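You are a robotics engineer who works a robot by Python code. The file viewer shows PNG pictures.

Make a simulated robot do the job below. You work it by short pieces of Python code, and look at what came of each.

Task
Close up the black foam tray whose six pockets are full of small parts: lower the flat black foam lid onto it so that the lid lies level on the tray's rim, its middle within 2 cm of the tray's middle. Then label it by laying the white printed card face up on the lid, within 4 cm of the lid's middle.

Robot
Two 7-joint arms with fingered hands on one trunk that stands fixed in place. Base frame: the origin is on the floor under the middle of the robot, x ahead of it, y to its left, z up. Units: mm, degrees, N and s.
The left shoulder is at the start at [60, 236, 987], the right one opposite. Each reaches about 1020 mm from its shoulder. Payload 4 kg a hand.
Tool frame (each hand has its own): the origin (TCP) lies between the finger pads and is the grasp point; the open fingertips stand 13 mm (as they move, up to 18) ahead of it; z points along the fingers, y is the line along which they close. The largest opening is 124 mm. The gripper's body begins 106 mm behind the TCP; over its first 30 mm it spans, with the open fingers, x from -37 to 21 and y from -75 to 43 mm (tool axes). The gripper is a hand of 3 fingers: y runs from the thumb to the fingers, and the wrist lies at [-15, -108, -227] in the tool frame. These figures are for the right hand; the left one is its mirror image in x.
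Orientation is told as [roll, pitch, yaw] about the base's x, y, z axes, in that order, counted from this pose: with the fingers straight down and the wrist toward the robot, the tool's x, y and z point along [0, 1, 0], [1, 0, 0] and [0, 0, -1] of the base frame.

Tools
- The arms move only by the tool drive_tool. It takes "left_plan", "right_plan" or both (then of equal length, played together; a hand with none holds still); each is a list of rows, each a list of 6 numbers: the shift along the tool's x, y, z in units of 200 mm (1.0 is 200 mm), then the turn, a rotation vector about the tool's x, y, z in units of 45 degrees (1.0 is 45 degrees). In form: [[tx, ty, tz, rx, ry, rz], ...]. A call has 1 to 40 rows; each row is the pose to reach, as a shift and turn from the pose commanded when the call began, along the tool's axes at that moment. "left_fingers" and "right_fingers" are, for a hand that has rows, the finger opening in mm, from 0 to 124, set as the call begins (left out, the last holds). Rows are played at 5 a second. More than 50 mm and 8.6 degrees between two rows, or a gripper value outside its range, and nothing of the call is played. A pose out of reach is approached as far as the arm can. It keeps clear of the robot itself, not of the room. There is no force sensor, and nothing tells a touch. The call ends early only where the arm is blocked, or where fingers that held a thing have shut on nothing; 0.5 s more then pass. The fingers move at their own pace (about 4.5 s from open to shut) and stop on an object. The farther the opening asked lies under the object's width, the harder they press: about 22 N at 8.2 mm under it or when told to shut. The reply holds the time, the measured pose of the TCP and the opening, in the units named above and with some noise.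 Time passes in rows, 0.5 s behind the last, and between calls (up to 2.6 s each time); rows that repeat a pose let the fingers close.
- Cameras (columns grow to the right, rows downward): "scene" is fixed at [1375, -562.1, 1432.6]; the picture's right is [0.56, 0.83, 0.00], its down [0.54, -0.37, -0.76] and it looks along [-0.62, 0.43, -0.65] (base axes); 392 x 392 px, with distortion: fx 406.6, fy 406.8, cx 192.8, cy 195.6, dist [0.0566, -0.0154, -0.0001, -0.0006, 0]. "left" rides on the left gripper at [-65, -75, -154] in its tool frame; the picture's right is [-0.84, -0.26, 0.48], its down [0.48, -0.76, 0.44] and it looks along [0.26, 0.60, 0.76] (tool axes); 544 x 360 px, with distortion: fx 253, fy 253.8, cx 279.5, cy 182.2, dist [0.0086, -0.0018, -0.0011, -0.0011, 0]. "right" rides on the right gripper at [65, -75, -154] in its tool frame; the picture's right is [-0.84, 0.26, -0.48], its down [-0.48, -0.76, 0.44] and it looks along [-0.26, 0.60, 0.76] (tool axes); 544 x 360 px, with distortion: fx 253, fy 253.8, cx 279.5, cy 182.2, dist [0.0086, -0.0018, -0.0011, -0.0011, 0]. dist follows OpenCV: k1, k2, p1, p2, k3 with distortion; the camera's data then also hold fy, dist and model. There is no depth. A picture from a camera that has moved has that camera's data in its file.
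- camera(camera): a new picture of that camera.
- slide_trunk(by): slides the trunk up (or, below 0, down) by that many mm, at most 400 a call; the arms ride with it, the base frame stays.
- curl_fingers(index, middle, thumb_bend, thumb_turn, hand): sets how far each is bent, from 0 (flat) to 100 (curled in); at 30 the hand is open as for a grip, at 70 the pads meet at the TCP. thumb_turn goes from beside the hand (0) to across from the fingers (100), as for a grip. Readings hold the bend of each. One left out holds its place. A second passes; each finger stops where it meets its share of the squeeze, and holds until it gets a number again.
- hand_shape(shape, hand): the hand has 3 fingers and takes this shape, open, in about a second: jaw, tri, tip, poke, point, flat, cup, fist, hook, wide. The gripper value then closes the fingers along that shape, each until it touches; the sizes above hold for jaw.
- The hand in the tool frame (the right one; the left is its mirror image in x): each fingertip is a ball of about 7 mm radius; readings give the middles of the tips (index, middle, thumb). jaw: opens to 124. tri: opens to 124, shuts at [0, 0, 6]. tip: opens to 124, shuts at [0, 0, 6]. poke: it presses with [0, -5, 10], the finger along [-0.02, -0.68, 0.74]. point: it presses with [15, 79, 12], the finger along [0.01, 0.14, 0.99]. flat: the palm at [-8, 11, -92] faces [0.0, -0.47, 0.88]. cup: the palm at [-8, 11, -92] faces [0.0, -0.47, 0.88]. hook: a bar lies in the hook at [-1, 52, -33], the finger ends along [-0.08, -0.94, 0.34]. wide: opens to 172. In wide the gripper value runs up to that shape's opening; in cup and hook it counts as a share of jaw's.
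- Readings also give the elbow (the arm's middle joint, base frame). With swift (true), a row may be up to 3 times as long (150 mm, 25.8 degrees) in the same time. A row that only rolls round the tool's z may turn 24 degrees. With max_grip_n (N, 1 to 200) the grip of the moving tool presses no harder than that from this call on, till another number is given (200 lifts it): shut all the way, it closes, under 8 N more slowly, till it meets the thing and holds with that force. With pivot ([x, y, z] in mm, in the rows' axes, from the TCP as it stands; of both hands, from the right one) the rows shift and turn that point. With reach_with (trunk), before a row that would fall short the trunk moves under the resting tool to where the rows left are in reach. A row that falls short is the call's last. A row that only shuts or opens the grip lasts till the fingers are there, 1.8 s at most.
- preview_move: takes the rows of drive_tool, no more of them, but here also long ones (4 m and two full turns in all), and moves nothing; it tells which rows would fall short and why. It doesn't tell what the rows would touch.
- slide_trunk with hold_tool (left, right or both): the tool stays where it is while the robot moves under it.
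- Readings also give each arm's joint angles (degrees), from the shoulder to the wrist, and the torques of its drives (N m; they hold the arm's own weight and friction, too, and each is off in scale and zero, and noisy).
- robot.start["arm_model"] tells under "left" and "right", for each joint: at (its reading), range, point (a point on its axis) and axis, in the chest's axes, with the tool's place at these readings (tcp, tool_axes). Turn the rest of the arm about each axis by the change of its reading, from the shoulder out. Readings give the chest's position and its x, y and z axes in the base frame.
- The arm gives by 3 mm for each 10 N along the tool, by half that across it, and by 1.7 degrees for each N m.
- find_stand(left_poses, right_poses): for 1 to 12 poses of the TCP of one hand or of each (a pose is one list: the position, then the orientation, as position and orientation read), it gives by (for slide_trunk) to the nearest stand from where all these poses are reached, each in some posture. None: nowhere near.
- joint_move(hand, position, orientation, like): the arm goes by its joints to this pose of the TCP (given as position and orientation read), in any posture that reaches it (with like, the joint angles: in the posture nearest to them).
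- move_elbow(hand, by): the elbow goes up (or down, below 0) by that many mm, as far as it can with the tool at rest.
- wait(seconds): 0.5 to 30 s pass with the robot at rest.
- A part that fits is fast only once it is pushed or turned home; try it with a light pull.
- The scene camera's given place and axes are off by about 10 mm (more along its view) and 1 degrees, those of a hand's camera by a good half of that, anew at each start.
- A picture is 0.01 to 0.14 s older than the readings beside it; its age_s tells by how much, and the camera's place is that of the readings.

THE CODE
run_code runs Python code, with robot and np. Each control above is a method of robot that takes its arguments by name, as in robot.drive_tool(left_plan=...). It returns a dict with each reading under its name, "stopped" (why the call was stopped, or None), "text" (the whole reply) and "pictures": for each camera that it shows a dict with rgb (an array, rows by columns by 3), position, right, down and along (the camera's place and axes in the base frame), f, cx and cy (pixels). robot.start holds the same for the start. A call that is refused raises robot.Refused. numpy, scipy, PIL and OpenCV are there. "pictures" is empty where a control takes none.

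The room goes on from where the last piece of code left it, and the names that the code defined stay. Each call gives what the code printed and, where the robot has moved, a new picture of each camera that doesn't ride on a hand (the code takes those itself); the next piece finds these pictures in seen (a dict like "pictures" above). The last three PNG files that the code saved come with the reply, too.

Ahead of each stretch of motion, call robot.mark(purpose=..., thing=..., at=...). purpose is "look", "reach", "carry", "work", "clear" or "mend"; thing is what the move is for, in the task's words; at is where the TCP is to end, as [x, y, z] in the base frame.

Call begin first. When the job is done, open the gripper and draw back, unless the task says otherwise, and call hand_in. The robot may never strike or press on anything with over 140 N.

Request:
begin()

```text
The code runs in /workdir/runs/start0.
time_s: 0.0
left_position: [659.5, 309.2, 990.5]
left_orientation: [0.0, 0.2, 0.0]
left_opening: 123.7
left_shape: jaw
left_bend: [30.0, 30.0, 30.0, 98.0]
left_fingertips: [[-8.7, 68.8, 4.7], [8.8, 68.6, 5.0], [-0.1, -69.3, 2.3]]
left_joint angles: [-9.6, 14.8, -12.0, 101.3, -26.7, 28.1, 11.8]
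left_joint torques: [-5.14, -15.06, 3.75, -7.91, -0.07, -0.73, -0.1]
left_elbow: [198.1, 350.5, 1343.5]
right_position: [609.8, -329.0, 1010.7]
right_orientation: [0.1, 0.0, 0.0]
right_opening: 123.8
right_shape: jaw
right_bend: [30.0, 30.0, 30.0, 98.0]
right_fingertips: [[8.0, 68.8, 4.6], [-8.4, 69.0, 5.4], [-0.3, -68.5, 1.6]]
right_joint angles: [-25.0, 7.6, -29.7, 107.5, -21.8, 28.4, 5.9]
right_joint torques: [-4.92, -8.89, 2.7, -8.37, -0.02, -0.7, 0.1]
right_elbow: [148.2, -351.0, 1357.2]
trunk travel left (down, up): [-350.0, 240.0]
chest position: [1.2, -1.1, 986.7]
chest axes: [[1.0, -0.0002, -0.0017], [0.0002, 1.0, 0.0], [0.0017, 0.0, 1.0]]
at 0 s; pictures: scene
```

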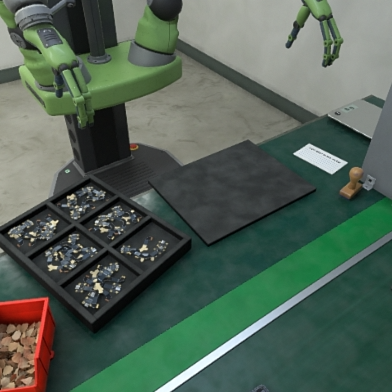

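```python
from PIL import Image
import cv2
print(robot.start.keys())
print(robot.start['arm_model'])
pics={}
for c in ['scene','left','right']:
    r=robot.camera(camera=c)
    p=r['pictures'][c]; pics[c]=p
    print(c,{k:v for k,v in p.items() if k!='rgb'})
    im=Image.fromarray(p['rgb']); s=3 if c=='scene' else 2
    im.resize((im.width*s,im.height*s),Image.LANCZOS).save(f'{c}0.png')
print(r['text'])
```

```text
dict_keys(['stopped', 'text', 'time_s', 'left_position', 'left_orientation', 'left_opening', 'left_shape', 'left_bend', 'left_fingertips', 'left_joint angles', 'left_joint torques', 'left_elbow', 'right_position', 'right_orientation', 'right_opening', 'right_shape', 'right_bend', 'right_fingertips', 'right_joint angles', 'right_joint torques', 'right_elbow', 'trunk travel left (down, up)', 'chest position', 'chest axes', 'pictures', 'arm_model'])
{'left': {'at': [-9.58, 14.75, -12.03, 101.3, -26.7, 28.09, 11.82], 'range': [[-129.0, 129.0], [-84.0, 118.0], [-147.0, 147.0], [2.0, 147.0], [-164.0, 164.0], [-115.0, 115.0], [-172.0, 172.0]], 'point': [[58.6, 176.6, -161.3], [58.3, 235.6, 0.4], [88.0, 270.4, 110.5], [195.5, 350.1, 357.7], [319.5, 349.5, 340.9], [546.8, 325.1, 233.5], [589.1, 325.1, 177.7]], 'axis': [[-0.0016, 0.3429, 0.9394], [0.167, 0.9263, -0.3379], [-0.2495, -0.2918, -0.9234], [-0.0354, 0.9556, -0.2924], [-0.9001, 0.0967, 0.4249], [0.1635, 0.9788, 0.1237], [-0.6038, 0.0002, 0.7972]], 'slides': [False, False, False, False, False, False, False], 'tcp': [655.0, 309.9, 7.1], 'tool_axes': [[0.0003, 1.0, 0.0], [1.0, -0.0003, 0.0024], [0.0024, 0.0, -1.0]]}, 'right': {'at': [-25.03, 7.62, -29.66, 107.5, -21.82, 28.44, 5.92], 'range': [[-129.0, 129.0], [-84.0, 118.0], [-147.0, 147.0], [2.0, 147.0], [-164.0, 164.0], [-115.0, 115.0], [-172.0, 172.0]], 'point':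 [[58.6, -176.6, -161.3], [58.3, -235.6, 0.4], [72.4, -269.8, 113.8], [144.3, -351.3, 373.0], [268.4, -356.7, 357.7], [497.9, -344.4, 252.9], [540.2, -344.4, 197.1]], 'axis': [[0.0016, 0.3429, -0.9394], [-0.4236, 0.8512, 0.3099], [0.1185, -0.2871, 0.9505], [0.0763, 0.9571, 0.2796], [0.9086, 0.0488, -0.4148], [-0.0818, 0.9947, -0.0623], [0.6038, -0.0002, -0.7971]], 'slides': [False, False, False, False, False, False, False], 'tcp': [606.0, -329.3, 26.5], 'tool_axes': [[0.0003, 1.0, -0.0001], [1.0, -0.0003, 0.0025], [0.0025, 0.0, -1.0]]}}
scene {'position': array([1375. , -562.1, 1432.6]), 'right': array([0.5643, 0.8256, 0.    ]), 'down': array([ 0.5395, -0.3688, -0.7569]), 'along': array([-0.6249,  0.4271, -0.6535]), 'f': 406.6, 'cx': 192.8, 'cy': 195.6, 'fy': 406.8, 'dist': array([ 0.0566, -0.0154, -0.0001, -0.0006,  0.    ]), 'model': 'radial', 'age_s': 0.066}
left {'position': array([ 583. ,  244.7, 1145.8]), 'right': array([-0.258 , -0.8374, -0.4819]), 'down': array([-0.7592,  0.4842, -0.4349]), 'along': array([ 0.5975,  0.2537, -0.7606]), 'f': 253.0, 'cx': 279.5, 'cy': 182.2, 'fy': 253.8, 'dist': array([ 0.0086, -0.0018, -0.0011, -0.0011,  0.    ]), 'model': 'radial', 'age_s': 0.036}
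right {'position': array([ 534.2, -263.4, 1165. ]), 'right': array([ 0.2557, -0.8381,  0.4819]), 'down': array([-0.7613, -0.4818, -0.434 ]), 'along': array([ 0.5959, -0.2559, -0.7612]), 'f': 253.0, 'cx': 279.5, 'cy': 182.2, 'fy': 253.8, 'dist': array([ 0.0086, -0.0018, -0.0011, -0.0011,  0.    ]), 'model': 'radial', 'age_s': 0.05}
taken
at 0 s; pictures: scene0.png, left0.png, right0.png
```

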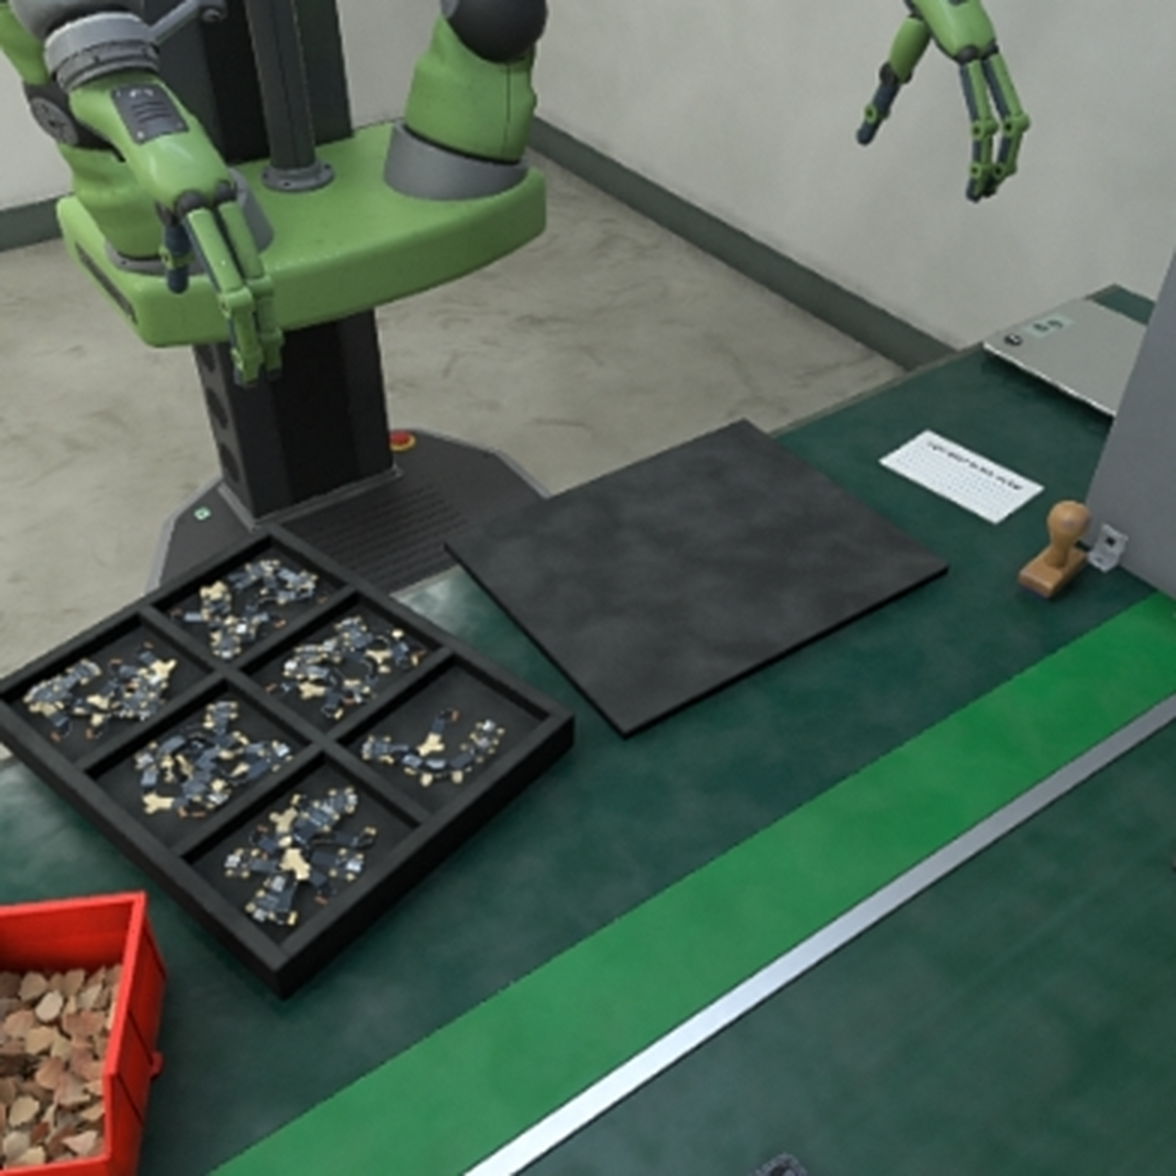

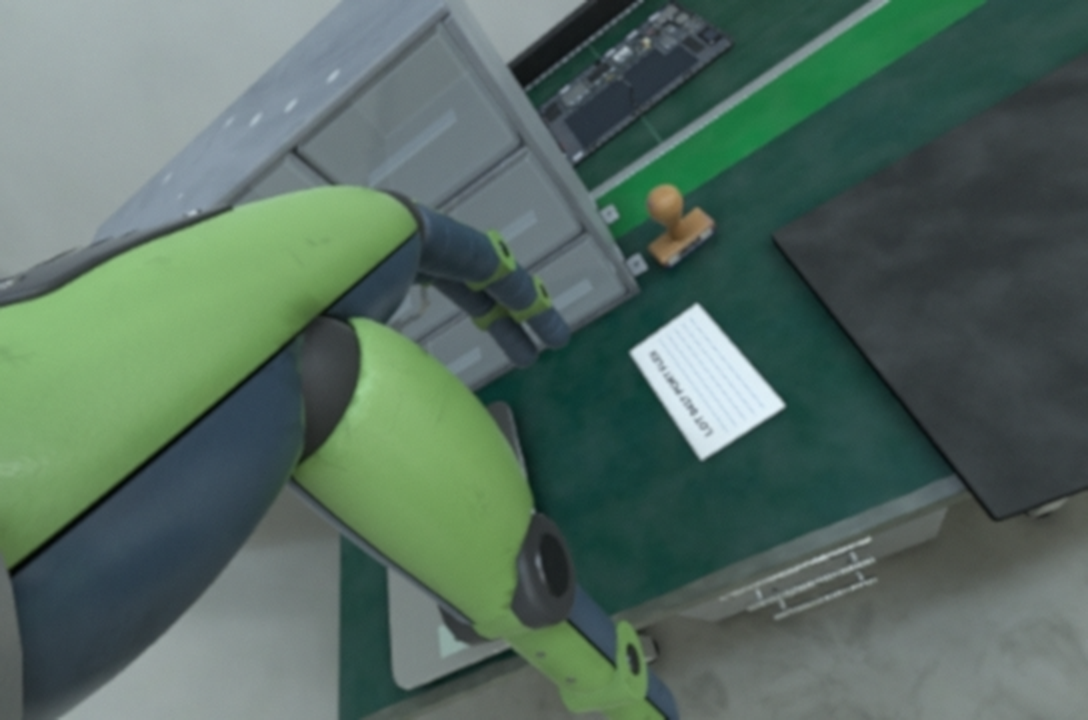

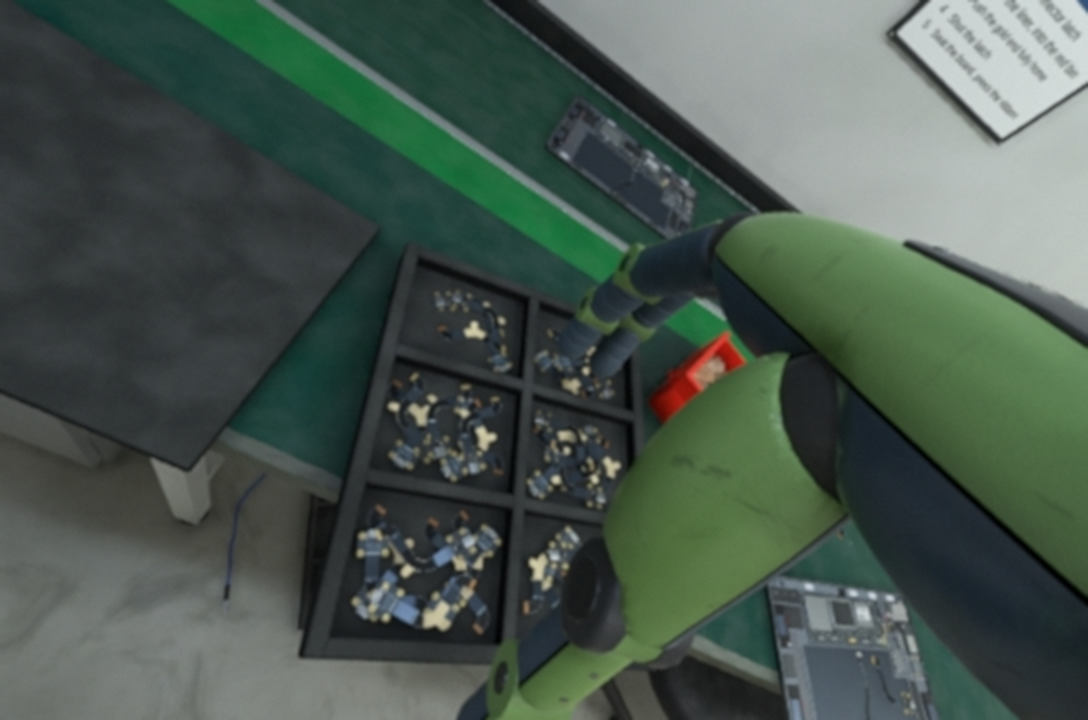

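```python
def crop(p,x0,y0,x1,y1,s,name,gamma=1.0,grid=True):
    a=p['rgb'][y0:y1,x0:x1].astype(np.float32)/255
    a=(np.clip(a,0,1)**gamma*255).astype(np.uint8)
    im=cv2.resize(a,None,fx=s,fy=s,interpolation=cv2.INTER_CUBIC)
    if grid:
        st=10 if s>=6 else 20
        for x in range((x0+st-1)//st*st,x1,st):
            X=int((x-x0+0.5)*s); cv2.line(im,(X,0),(X,8),(255,255,0),1); cv2.putText(im,str(x),(X-12,20),0,0.35,(255,255,0),1)
        for y in range((y0+st-1)//st*st,y1,st):
            Y=int((y-y0+0.5)*s); cv2.line(im,(0,Y),(8,Y),(255,255,0),1); cv2.putText(im,str(y),(10,Y+4),0,0.35,(255,255,0),1)
    Image.fromarray(im).save(name)
def K(p): return np.array([[p['f'],0,p['cx']],[0,p['fy'],p['cy']],[0,0,1]])
def Rc(p): return np.array([p['right'],p['down'],p['along']]).T
def ray(p,uv):
    n=cv2.undistortPoints(np.array([[uv]],float),K(p),np.array(p['dist'],float))[0,0]
    d=Rc(p)@np.array([n[0],n[1],1]); return np.array(p['position'],float),d/np.linalg.norm(d)
def onz(p,uv,z):
    o,d=ray(p,uv); return o+d*(z-o[2])/d[2]
def proj(p,X):
    X=np.atleast_2d(np.array(X,float)); c=(X-p['position'])@Rc(p)
    return cv2.projectPoints(c,np.zeros(3),np.zeros(3),K(p),np.array(p['dist'],float))[0][:,0]
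def tri(obs):
    A=np.zeros((3,3));b=np.zeros(3);rs=[]
    for p,uv in obs:
        o,d=ray(p,uv);M=np.eye(3)-np.outer(d,d);A+=M;b+=M@o;rs.append((o,M))
    X=np.linalg.solve(A,b);return X.round(1),[round(float(np.linalg.norm(M@(X-o))),1) for o,M in rs]
crop(pics['scene'],140,130,392,260,5,'a.png',0.7)
crop(pics['scene'],0,165,200,345,6,'b.png',0.6)
crop(pics['left'],300,80,544,280,5,'c.png',0.8)
```

```text
at 0 s; pictures: a.png, b.png, c.png
```

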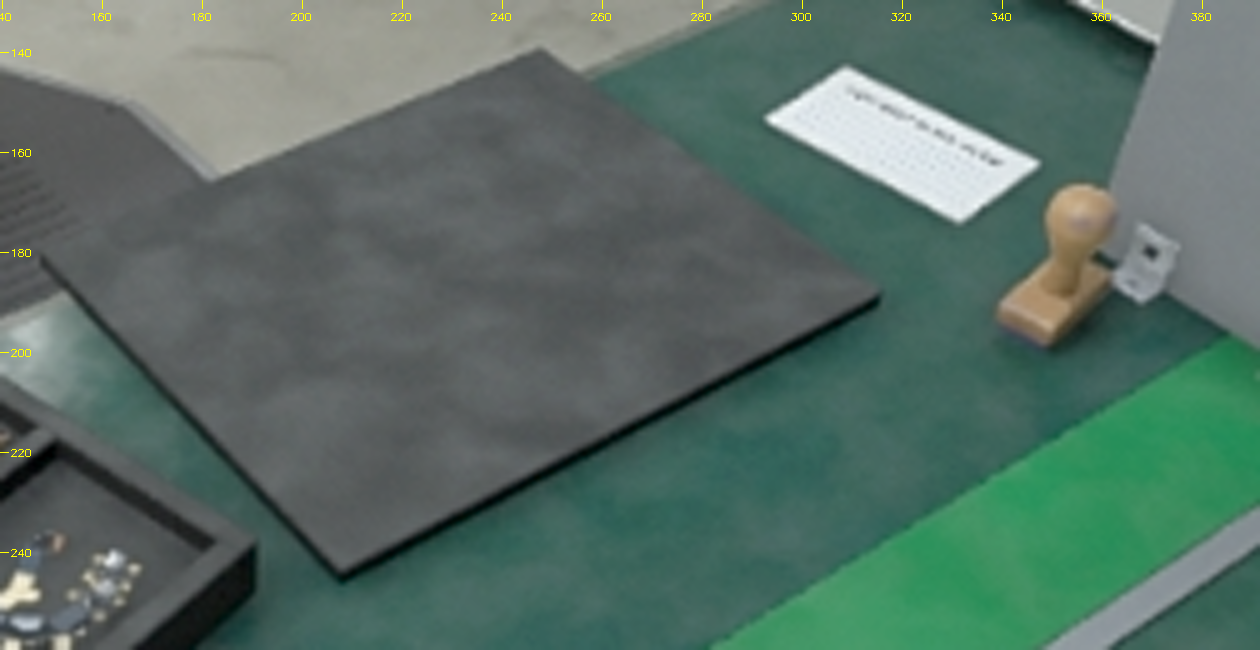

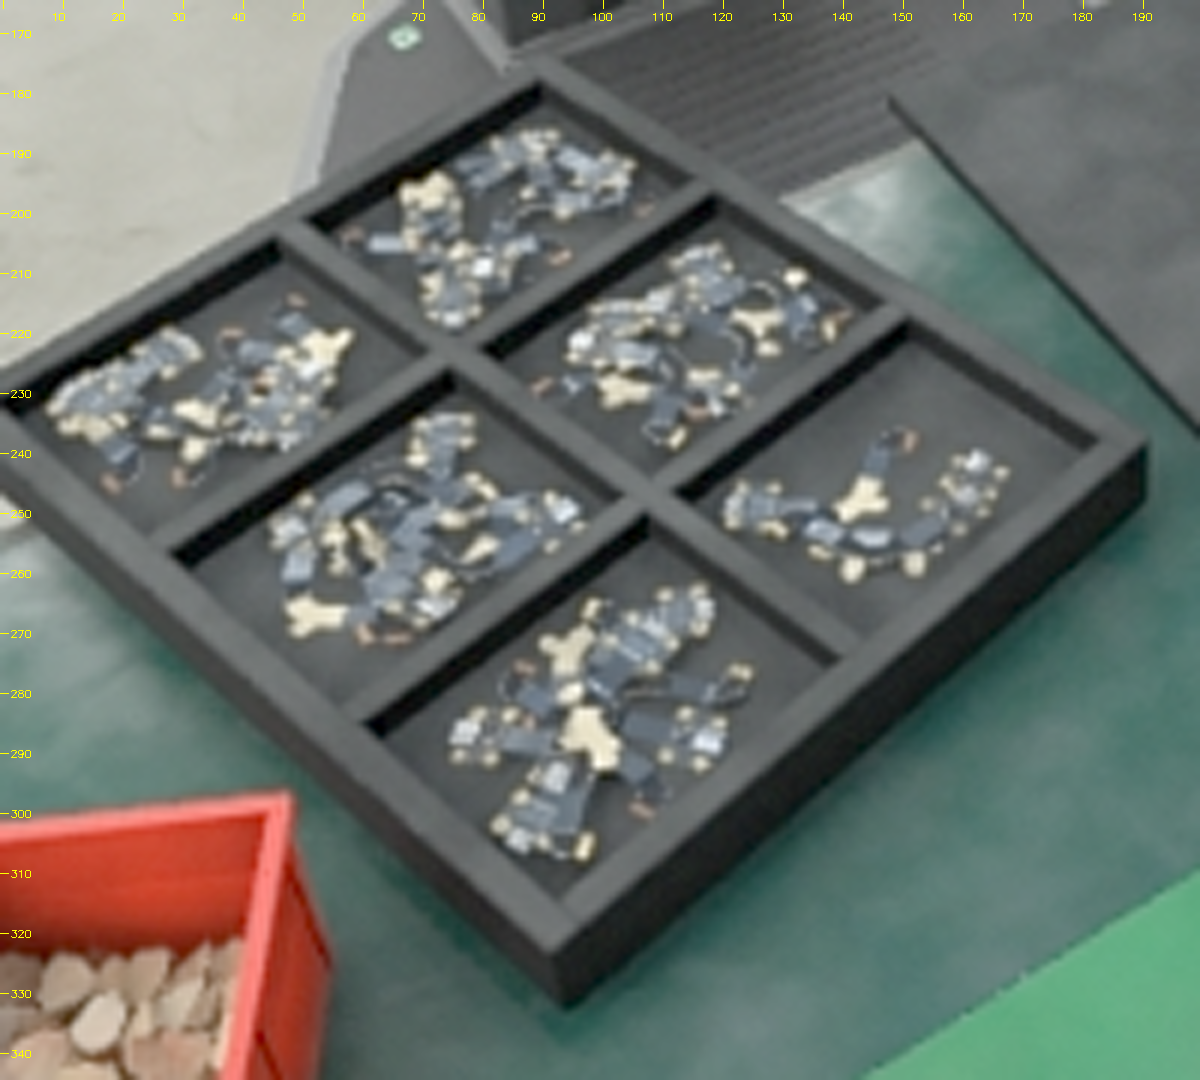

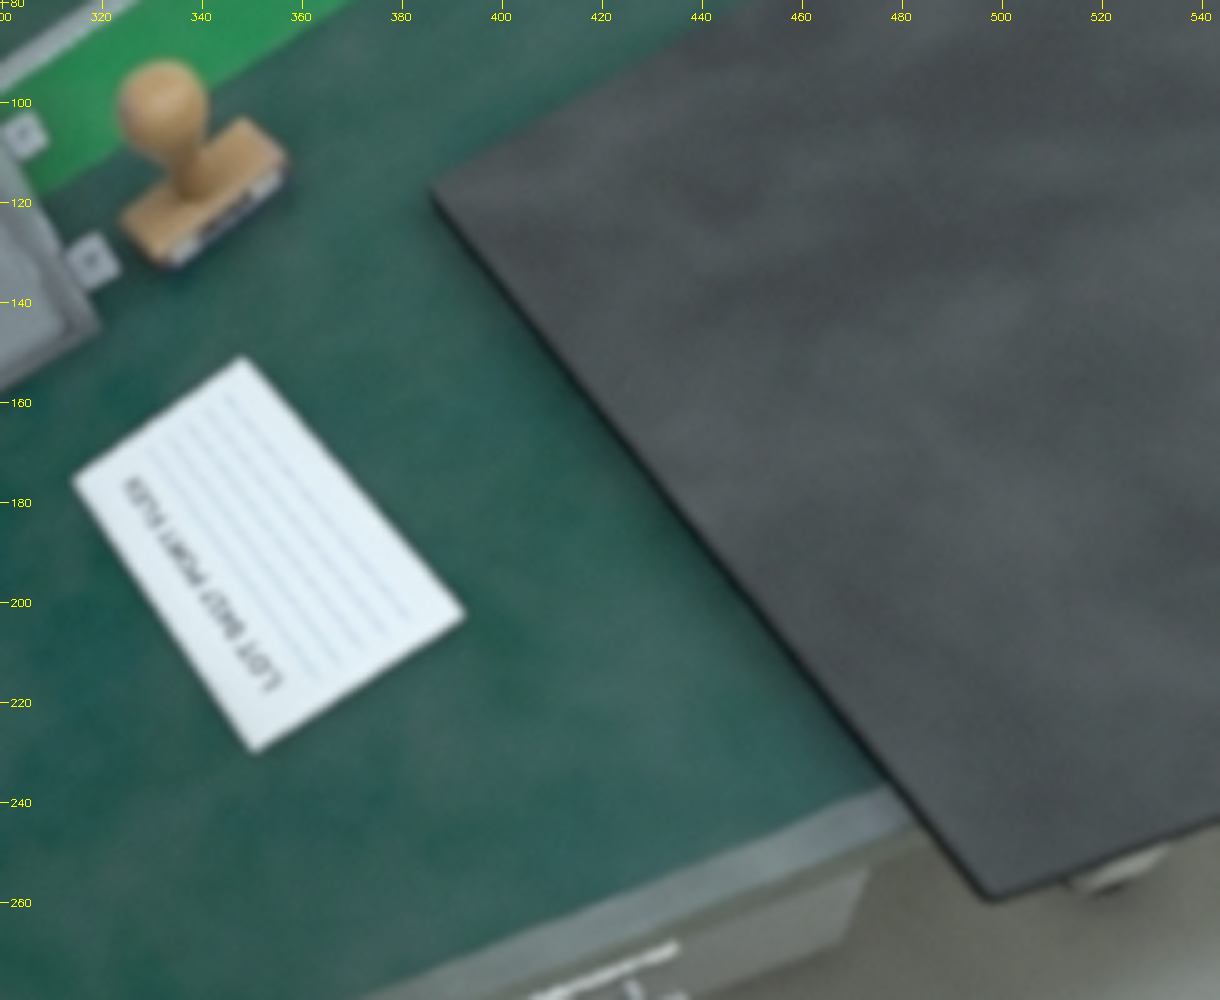

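```python
crop(pics['right'],0,100,240,280,5,'a.png',0.7)
crop(pics['right'],130,110,350,350,5,'b.png',0.6)
crop(pics['left'],160,220,440,360,4,'c.png',0.8)
```

```text
at 0 s; pictures: a.png, b.png, c.png
```

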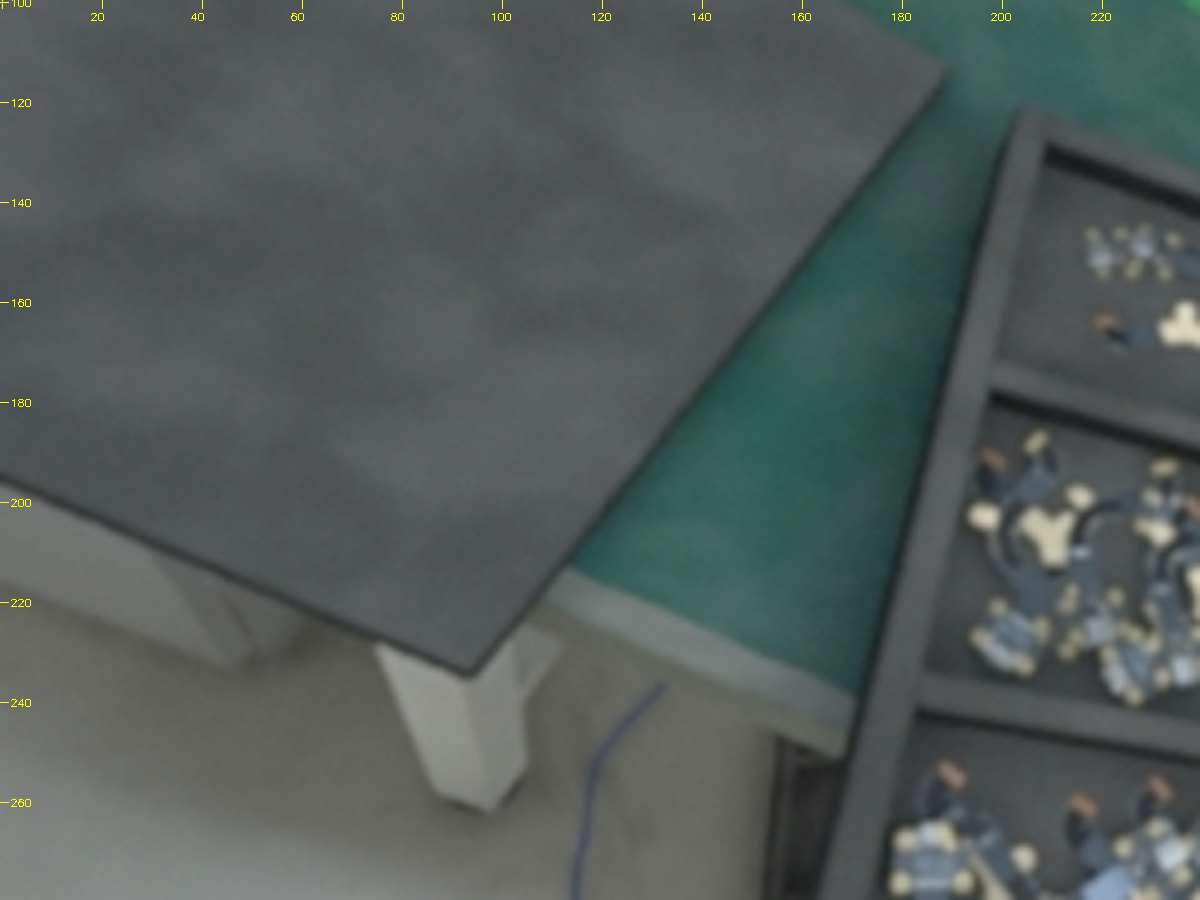

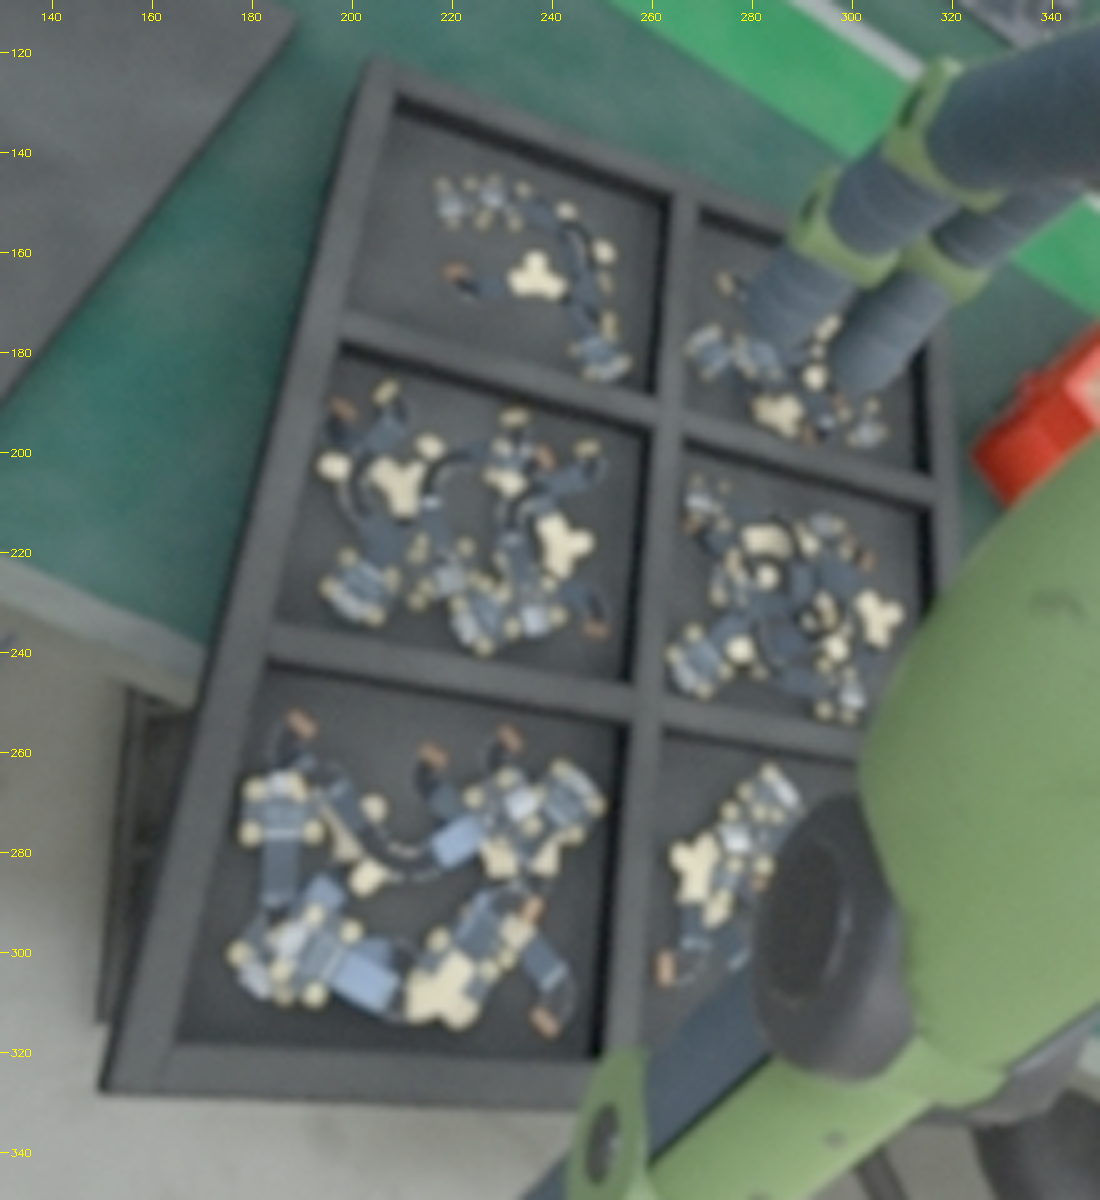

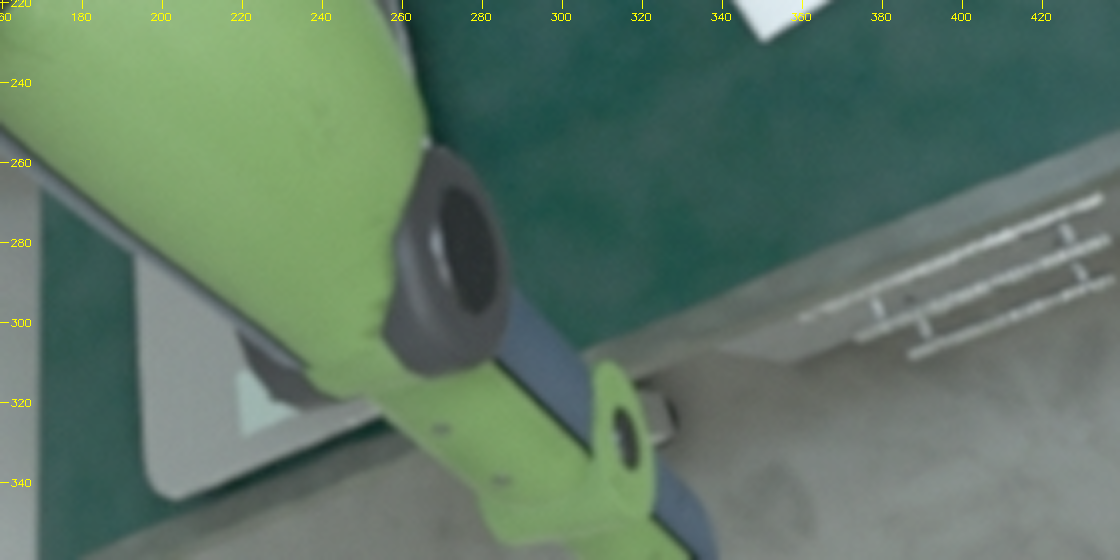

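```python
S,L,Rr=pics['scene'],pics['left'],pics['right']
def c2(x0,y0,s): return lambda X,Y:(x0+X/s-0.5,y0+Y/s-0.5)
sa=c2(140,130,5); sb=c2(0,165,6); lc=c2(300,80,5); ra=c2(0,100,5); rb=c2(130,110,5)
obs={
'lid_nl':[('S',sa(541,47)),('L',lc(992,897))],
'lid_fl':[('S',sa(881,291)),('L',lc(433,188))],
'lid_fr':[('S',sa(342,571)),('R',ra(948,68))],
'lid_nr':[('S',sa(41,254)),('R',ra(470,672))],
'card_nl':[('S',sa(846,65)),('L',lc(254,754))],
'card_fl':[('S',sa(1042,163)),('L',lc(71,481))],
'card_fr':[('S',sa(961,223)),('L',lc(243,356))],
'card_nr':[('S',sa(763,119)),('L',lc(466,615))],
'tray_fl':[('S',sb(1146,440)),('R',rb(372,57))],
'tray_nl':[('S',sb(540,57)),('R',rb(106,1088))],
'tray_x1':[('S',sb(650,493)),('R',rb(672,415))],
'tray_x2':[('S',sb(452,350)),('R',rb(648,707))],
'tray_in_fl':[('S',sb(1100,440)),('R',rb(396,92))],
'tray_in_nl':[('S',sb(540,81)),('R',rb(174,1043))],
'stamp':[('S',sa(1080,219)),('L',lc(163,106))],
}
cams={'S':S,'L':L,'R':Rr}
for k,o in obs.items(): print(k,tri([(cams[c],uv) for c,uv in o]))
```

```text
lid_nl (array([623.4, 151.1, 770.7]), [2.0, 2.0])
lid_fl (array([888.9, 147.1, 766.7]), [2.3, 2.3])
lid_fr (array([ 885.5, -181.9,  759.8]), [4.6, 4.6])
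lid_nr (array([ 617.6, -182.4,  763.8]), [5.4, 5.4])
card_nl (array([732. , 288.7, 765.6]), [1.1, 1.1])
card_fl (array([858.9, 306.8, 762.5]), [2.3, 2.3])
card_fr (array([869.8, 230.6, 761.5]), [1.7, 1.7])
card_nr (array([742.4, 213.6, 763.1]), [0.1, 0.1])
tray_fl (array([ 867.2, -215.8,  783.1]), [5.0, 5.0])
tray_nl (array([ 541.2, -303.8,  787.2]), [9.0, 9.0])
tray_x1 (array([ 791.6, -374.9,  783.3]), [6.2, 6.2])
tray_x2 (array([ 685.6, -403.7,  783.1]), [7.8, 7.8])
tray_in_fl (array([ 858.2, -229.8,  783.4]), [5.0, 5.0])
tray_in_nl (array([ 554.8, -311.9,  786.2]), [7.2, 7.2])
stamp (array([943. , 212. , 818.3]), [2.4, 2.4])
at 0 s; pictures: none, as the robot has not moved
```

```python
from scipy.spatial.transform import Rotation as Rot
R0=np.array([[0,1,0],[1,0,0],[0,0,-1.]]).T
def Rof(o): return Rot.from_euler('xyz',o,degrees=True).as_matrix()@R0
def oriof(R): return Rot.from_matrix(R@R0.T).as_euler('xyz',degrees=True)
def avgpic(c,n=6):
    acc=[];rs=[]
    for i in range(n):
        r=robot.camera(camera=c);acc.append(r['pictures'][c]);rs.append(r)
    p=dict(acc[0]);p['rgb']=np.mean([a['rgb'] for a in acc],0).round().astype(np.uint8)
    p['f32']=np.mean([a['rgb'] for a in acc],0).astype(np.float32)
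    for k in ['position','right','down','along']: p[k]=np.mean([a[k] for a in acc],0)
    for h in ['left','right']:
        p[h+'_pos']=np.mean([r[h+'_position'] for r in rs],0)
        p[h+'_R']=Rot.from_matrix([Rof(r[h+'_orientation']) for r in rs]).mean().as_matrix()
        p[h+'_tips']=p[h+'_pos']+np.mean([r[h+'_fingertips'] for r in rs],0)@p[h+'_R'].T
    p['r']=rs[-1]
    return p
S=avgpic('scene');L=avgpic('left');Rr=avgpic('right');cams={'S':S,'L':L,'R':Rr}
print(S['r']['time_s'],L['position'],Rr['position'],S['left_pos'],S['right_pos'])
def cropim(p,x0,y0,x1,y1,s,gamma=1.0,pts=None,rad=None,lines=None):
    a=p['rgb'][y0:y1,x0:x1].astype(np.float32)/255
    a=(np.clip(a,0,1)**gamma*255).astype(np.uint8)
    im=cv2.resize(a,None,fx=s,fy=s,interpolation=cv2.INTER_CUBIC)
    T=lambda uv:(int(round((uv[0]-x0+.5)*s)),int(round((uv[1]-y0+.5)*s)))
    if pts is not None:
        for X in pts:
            uv=proj(p,X)[0]; d=(X-p['position'])@p['along']
            cv2.circle(im,T(uv),int((rad or 0.5)*p['f']/d*s),(255,0,0),1)
    if lines is not None:
        for Ln in lines:
            uv=proj(p,Ln)
            for a,b in zip(uv[:-1],uv[1:]): cv2.line(im,T(a),T(b),(255,0,0),1,cv2.LINE_AA)
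    return im
def sv(im,n): Image.fromarray(im).save(n)
sv(np.hstack([cropim(S,40,70,110,140,8,0.7,S['right_tips'],7),cropim(S,275,10,345,80,8,0.7,S['left_tips'],7)]),'a.png')
sv(np.hstack([cropim(L,230,130,300,200,8,0.7,L['left_tips'],7),cropim(Rr,260,130,330,200,8,0.7,Rr['right_tips'],7)]),'b.png')
```

```text
Traceback (most recent call last):
  File "code5", line 19, in <module>
    S=avgpic('scene');L=avgpic('left');Rr=avgpic('right');cams={'S':S,'L':L,'R':Rr}
  File "code5", line 14, in avgpic
    p[h+'_pos']=np.mean([r[h+'_position'] for r in rs],0)
                         ~^^^^^^^^^^^^^^^
KeyError: 'left_position'
at 0 s; pictures: none, as the robot has not moved
```

```python
last=robot.start
def avgpic(c,n=6):
    acc=[]
    for i in range(n):
        r=robot.camera(camera=c);acc.append(r['pictures'][c])
    p=dict(acc[0]);p['rgb']=np.mean([a['rgb'] for a in acc],0).round().astype(np.uint8)
    p['f32']=np.mean([a['rgb'] for a in acc],0).astype(np.float32)
    for k in ['position','right','down','along']: p[k]=np.mean([a[k] for a in acc],0)
    for h in ['left','right']:
        p[h+'_pos']=np.array(last[h+'_position'])
        p[h+'_R']=Rof(last[h+'_orientation'])
        p[h+'_tips']=p[h+'_pos']+np.array(last[h+'_fingertips'])@p[h+'_R'].T
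    p['keys']=list(r.keys())
    return p
S=avgpic('scene');L=avgpic('left');Rr=avgpic('right');cams={'S':S,'L':L,'R':Rr}
print(S['keys'],L['position'],Rr['position'],S['left_pos'],S['right_pos'])
def cropim(p,x0,y0,x1,y1,s,gamma=1.0,pts=None,rad=None,lines=None):
    a=p['rgb'][y0:y1,x0:x1].astype(np.float32)/255
    a=(np.clip(a,0,1)**gamma*255).astype(np.uint8)
    im=cv2.resize(a,None,fx=s,fy=s,interpolation=cv2.INTER_CUBIC)
    T=lambda uv:(int(round((uv[0]-x0+.5)*s)),int(round((uv[1]-y0+.5)*s)))
    if pts is not None:
        for X in pts:
            uv=proj(p,X)[0]; d=(X-p['position'])@p['along']
            cv2.circle(im,T(uv),int((rad or 0.5)*p['f']/d*s),(255,0,0),1)
    if lines is not None:
        for Ln in lines:
            uv=proj(p,Ln)
            for a,b in zip(uv[:-1],uv[1:]): cv2.line(im,T(a),T(b),(255,0,0),1,cv2.LINE_AA)
    return im
def sv(im,n): Image.fromarray(im).save(n)
sv(np.hstack([cropim(S,40,70,110,140,8,0.7,S['right_tips'],7),cropim(S,275,10,345,80,8,0.7,S['left_tips'],7)]),'a.png')
sv(np.hstack([cropim(L,230,130,300,200,8,0.7,L['left_tips'],7),cropim(Rr,260,130,330,200,8,0.7,Rr['right_tips'],7)]),'b.png')
```

```text
['stopped', 'text', 'taken', 'pictures'] [ 583.   244.7 1145.8] [ 534.2 -263.4 1165. ] [659.5 309.2 990.5] [ 609.8 -329.  1010.7]
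at 0 s; pictures: a.png, b.png
```

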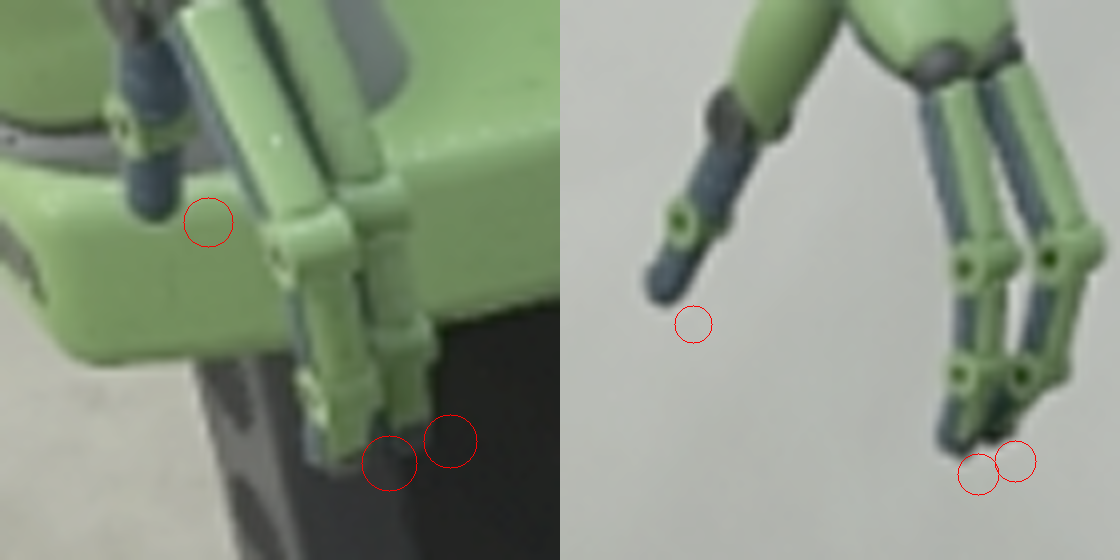

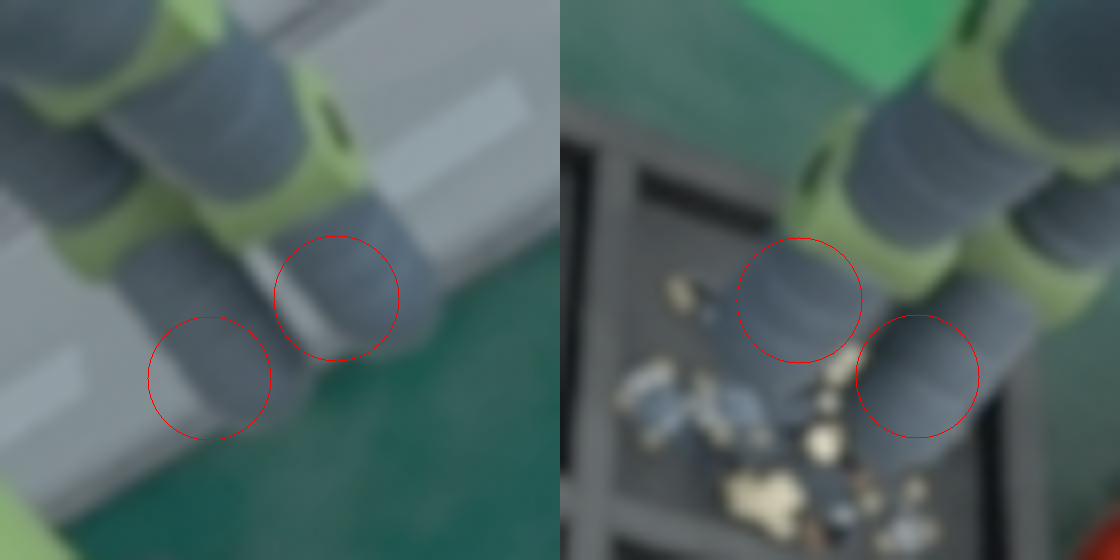

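```python
from scipy.optimize import least_squares
from scipy.ndimage import map_coordinates, gaussian_filter1d
def edgepts(p,a,b,n=12,w=3.0,t0=0.08,t1=0.92,sign=0,chan=None):
    a=np.array(a,float);b=np.array(b,float);d=(b-a)/np.linalg.norm(b-a);nn=np.array([-d[1],d[0]])
    img=p.get('f32',p['rgb'].astype(np.float32));out=[]
    ss=np.arange(-w,w+.01,0.1)
    for t in np.linspace(t0,t1,n):
        c=a+(b-a)*t;prof=0
        for k in (-1.5,-.75,0,.75,1.5):
            P=c+k*d+ss[:,None]*nn
            prof=prof+np.stack([map_coordinates(img[...,j],[P[:,1],P[:,0]],order=3,mode='nearest') for j in range(3)],1)
        g=gaussian_filter1d(prof,3,axis=0,order=1,mode='nearest')
        m=np.linalg.norm(g,axis=1) if chan is None else np.abs(g@np.array(chan))
        i=np.argmax(m[3:-3])+3;out.append(c+ss[i]*nn)
    return np.array(out)
def showpts(p,sets,s=3,gamma=.7):
    im=cropim(p,0,0,p['rgb'].shape[1],p['rgb'].shape[0],s,gamma)
    for P in sets:
        for u in P: cv2.circle(im,(int((u[0]+.5)*s),int((u[1]+.5)*s)),2,(255,0,0),-1)
    return im
s3=c2(0,0,3);s2=c2(0,0,2)
G=[-1,2,-1]
lines={ # name -> list (cam, pts)
'g_near':[('S',edgepts(S,s3(215,1172),s3(1160,592),16,chan=[0,1,0])),('L',edgepts(L,s2(700,186),s2(985,3),10,chan=[0,1,0])),('R',edgepts(Rr,s2(170,3),s2(590,280),12,chan=[0,1,0]))],
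'edge':[('S',np.vstack([edgepts(S,s3(785,437),s3(975,352),8,w=2,chan=G)])),('L',edgepts(L,s2(620,613),s2(945,477),12,w=2.5,chan=[1,0,0])),('R',edgepts(Rr,ra(575,567),ra(850,692),6,w=2.5,chan=[1,0,0]))],
}
for c,n in zip('SLR',['a.png','b.png','c.png']):
    sv(showpts(cams[c],[P for v in lines.values() for cc,P in v if cc==c],3 if c=='S' else 2),n)
```

```text
at 0 s; pictures: a.png, b.png, c.png
```

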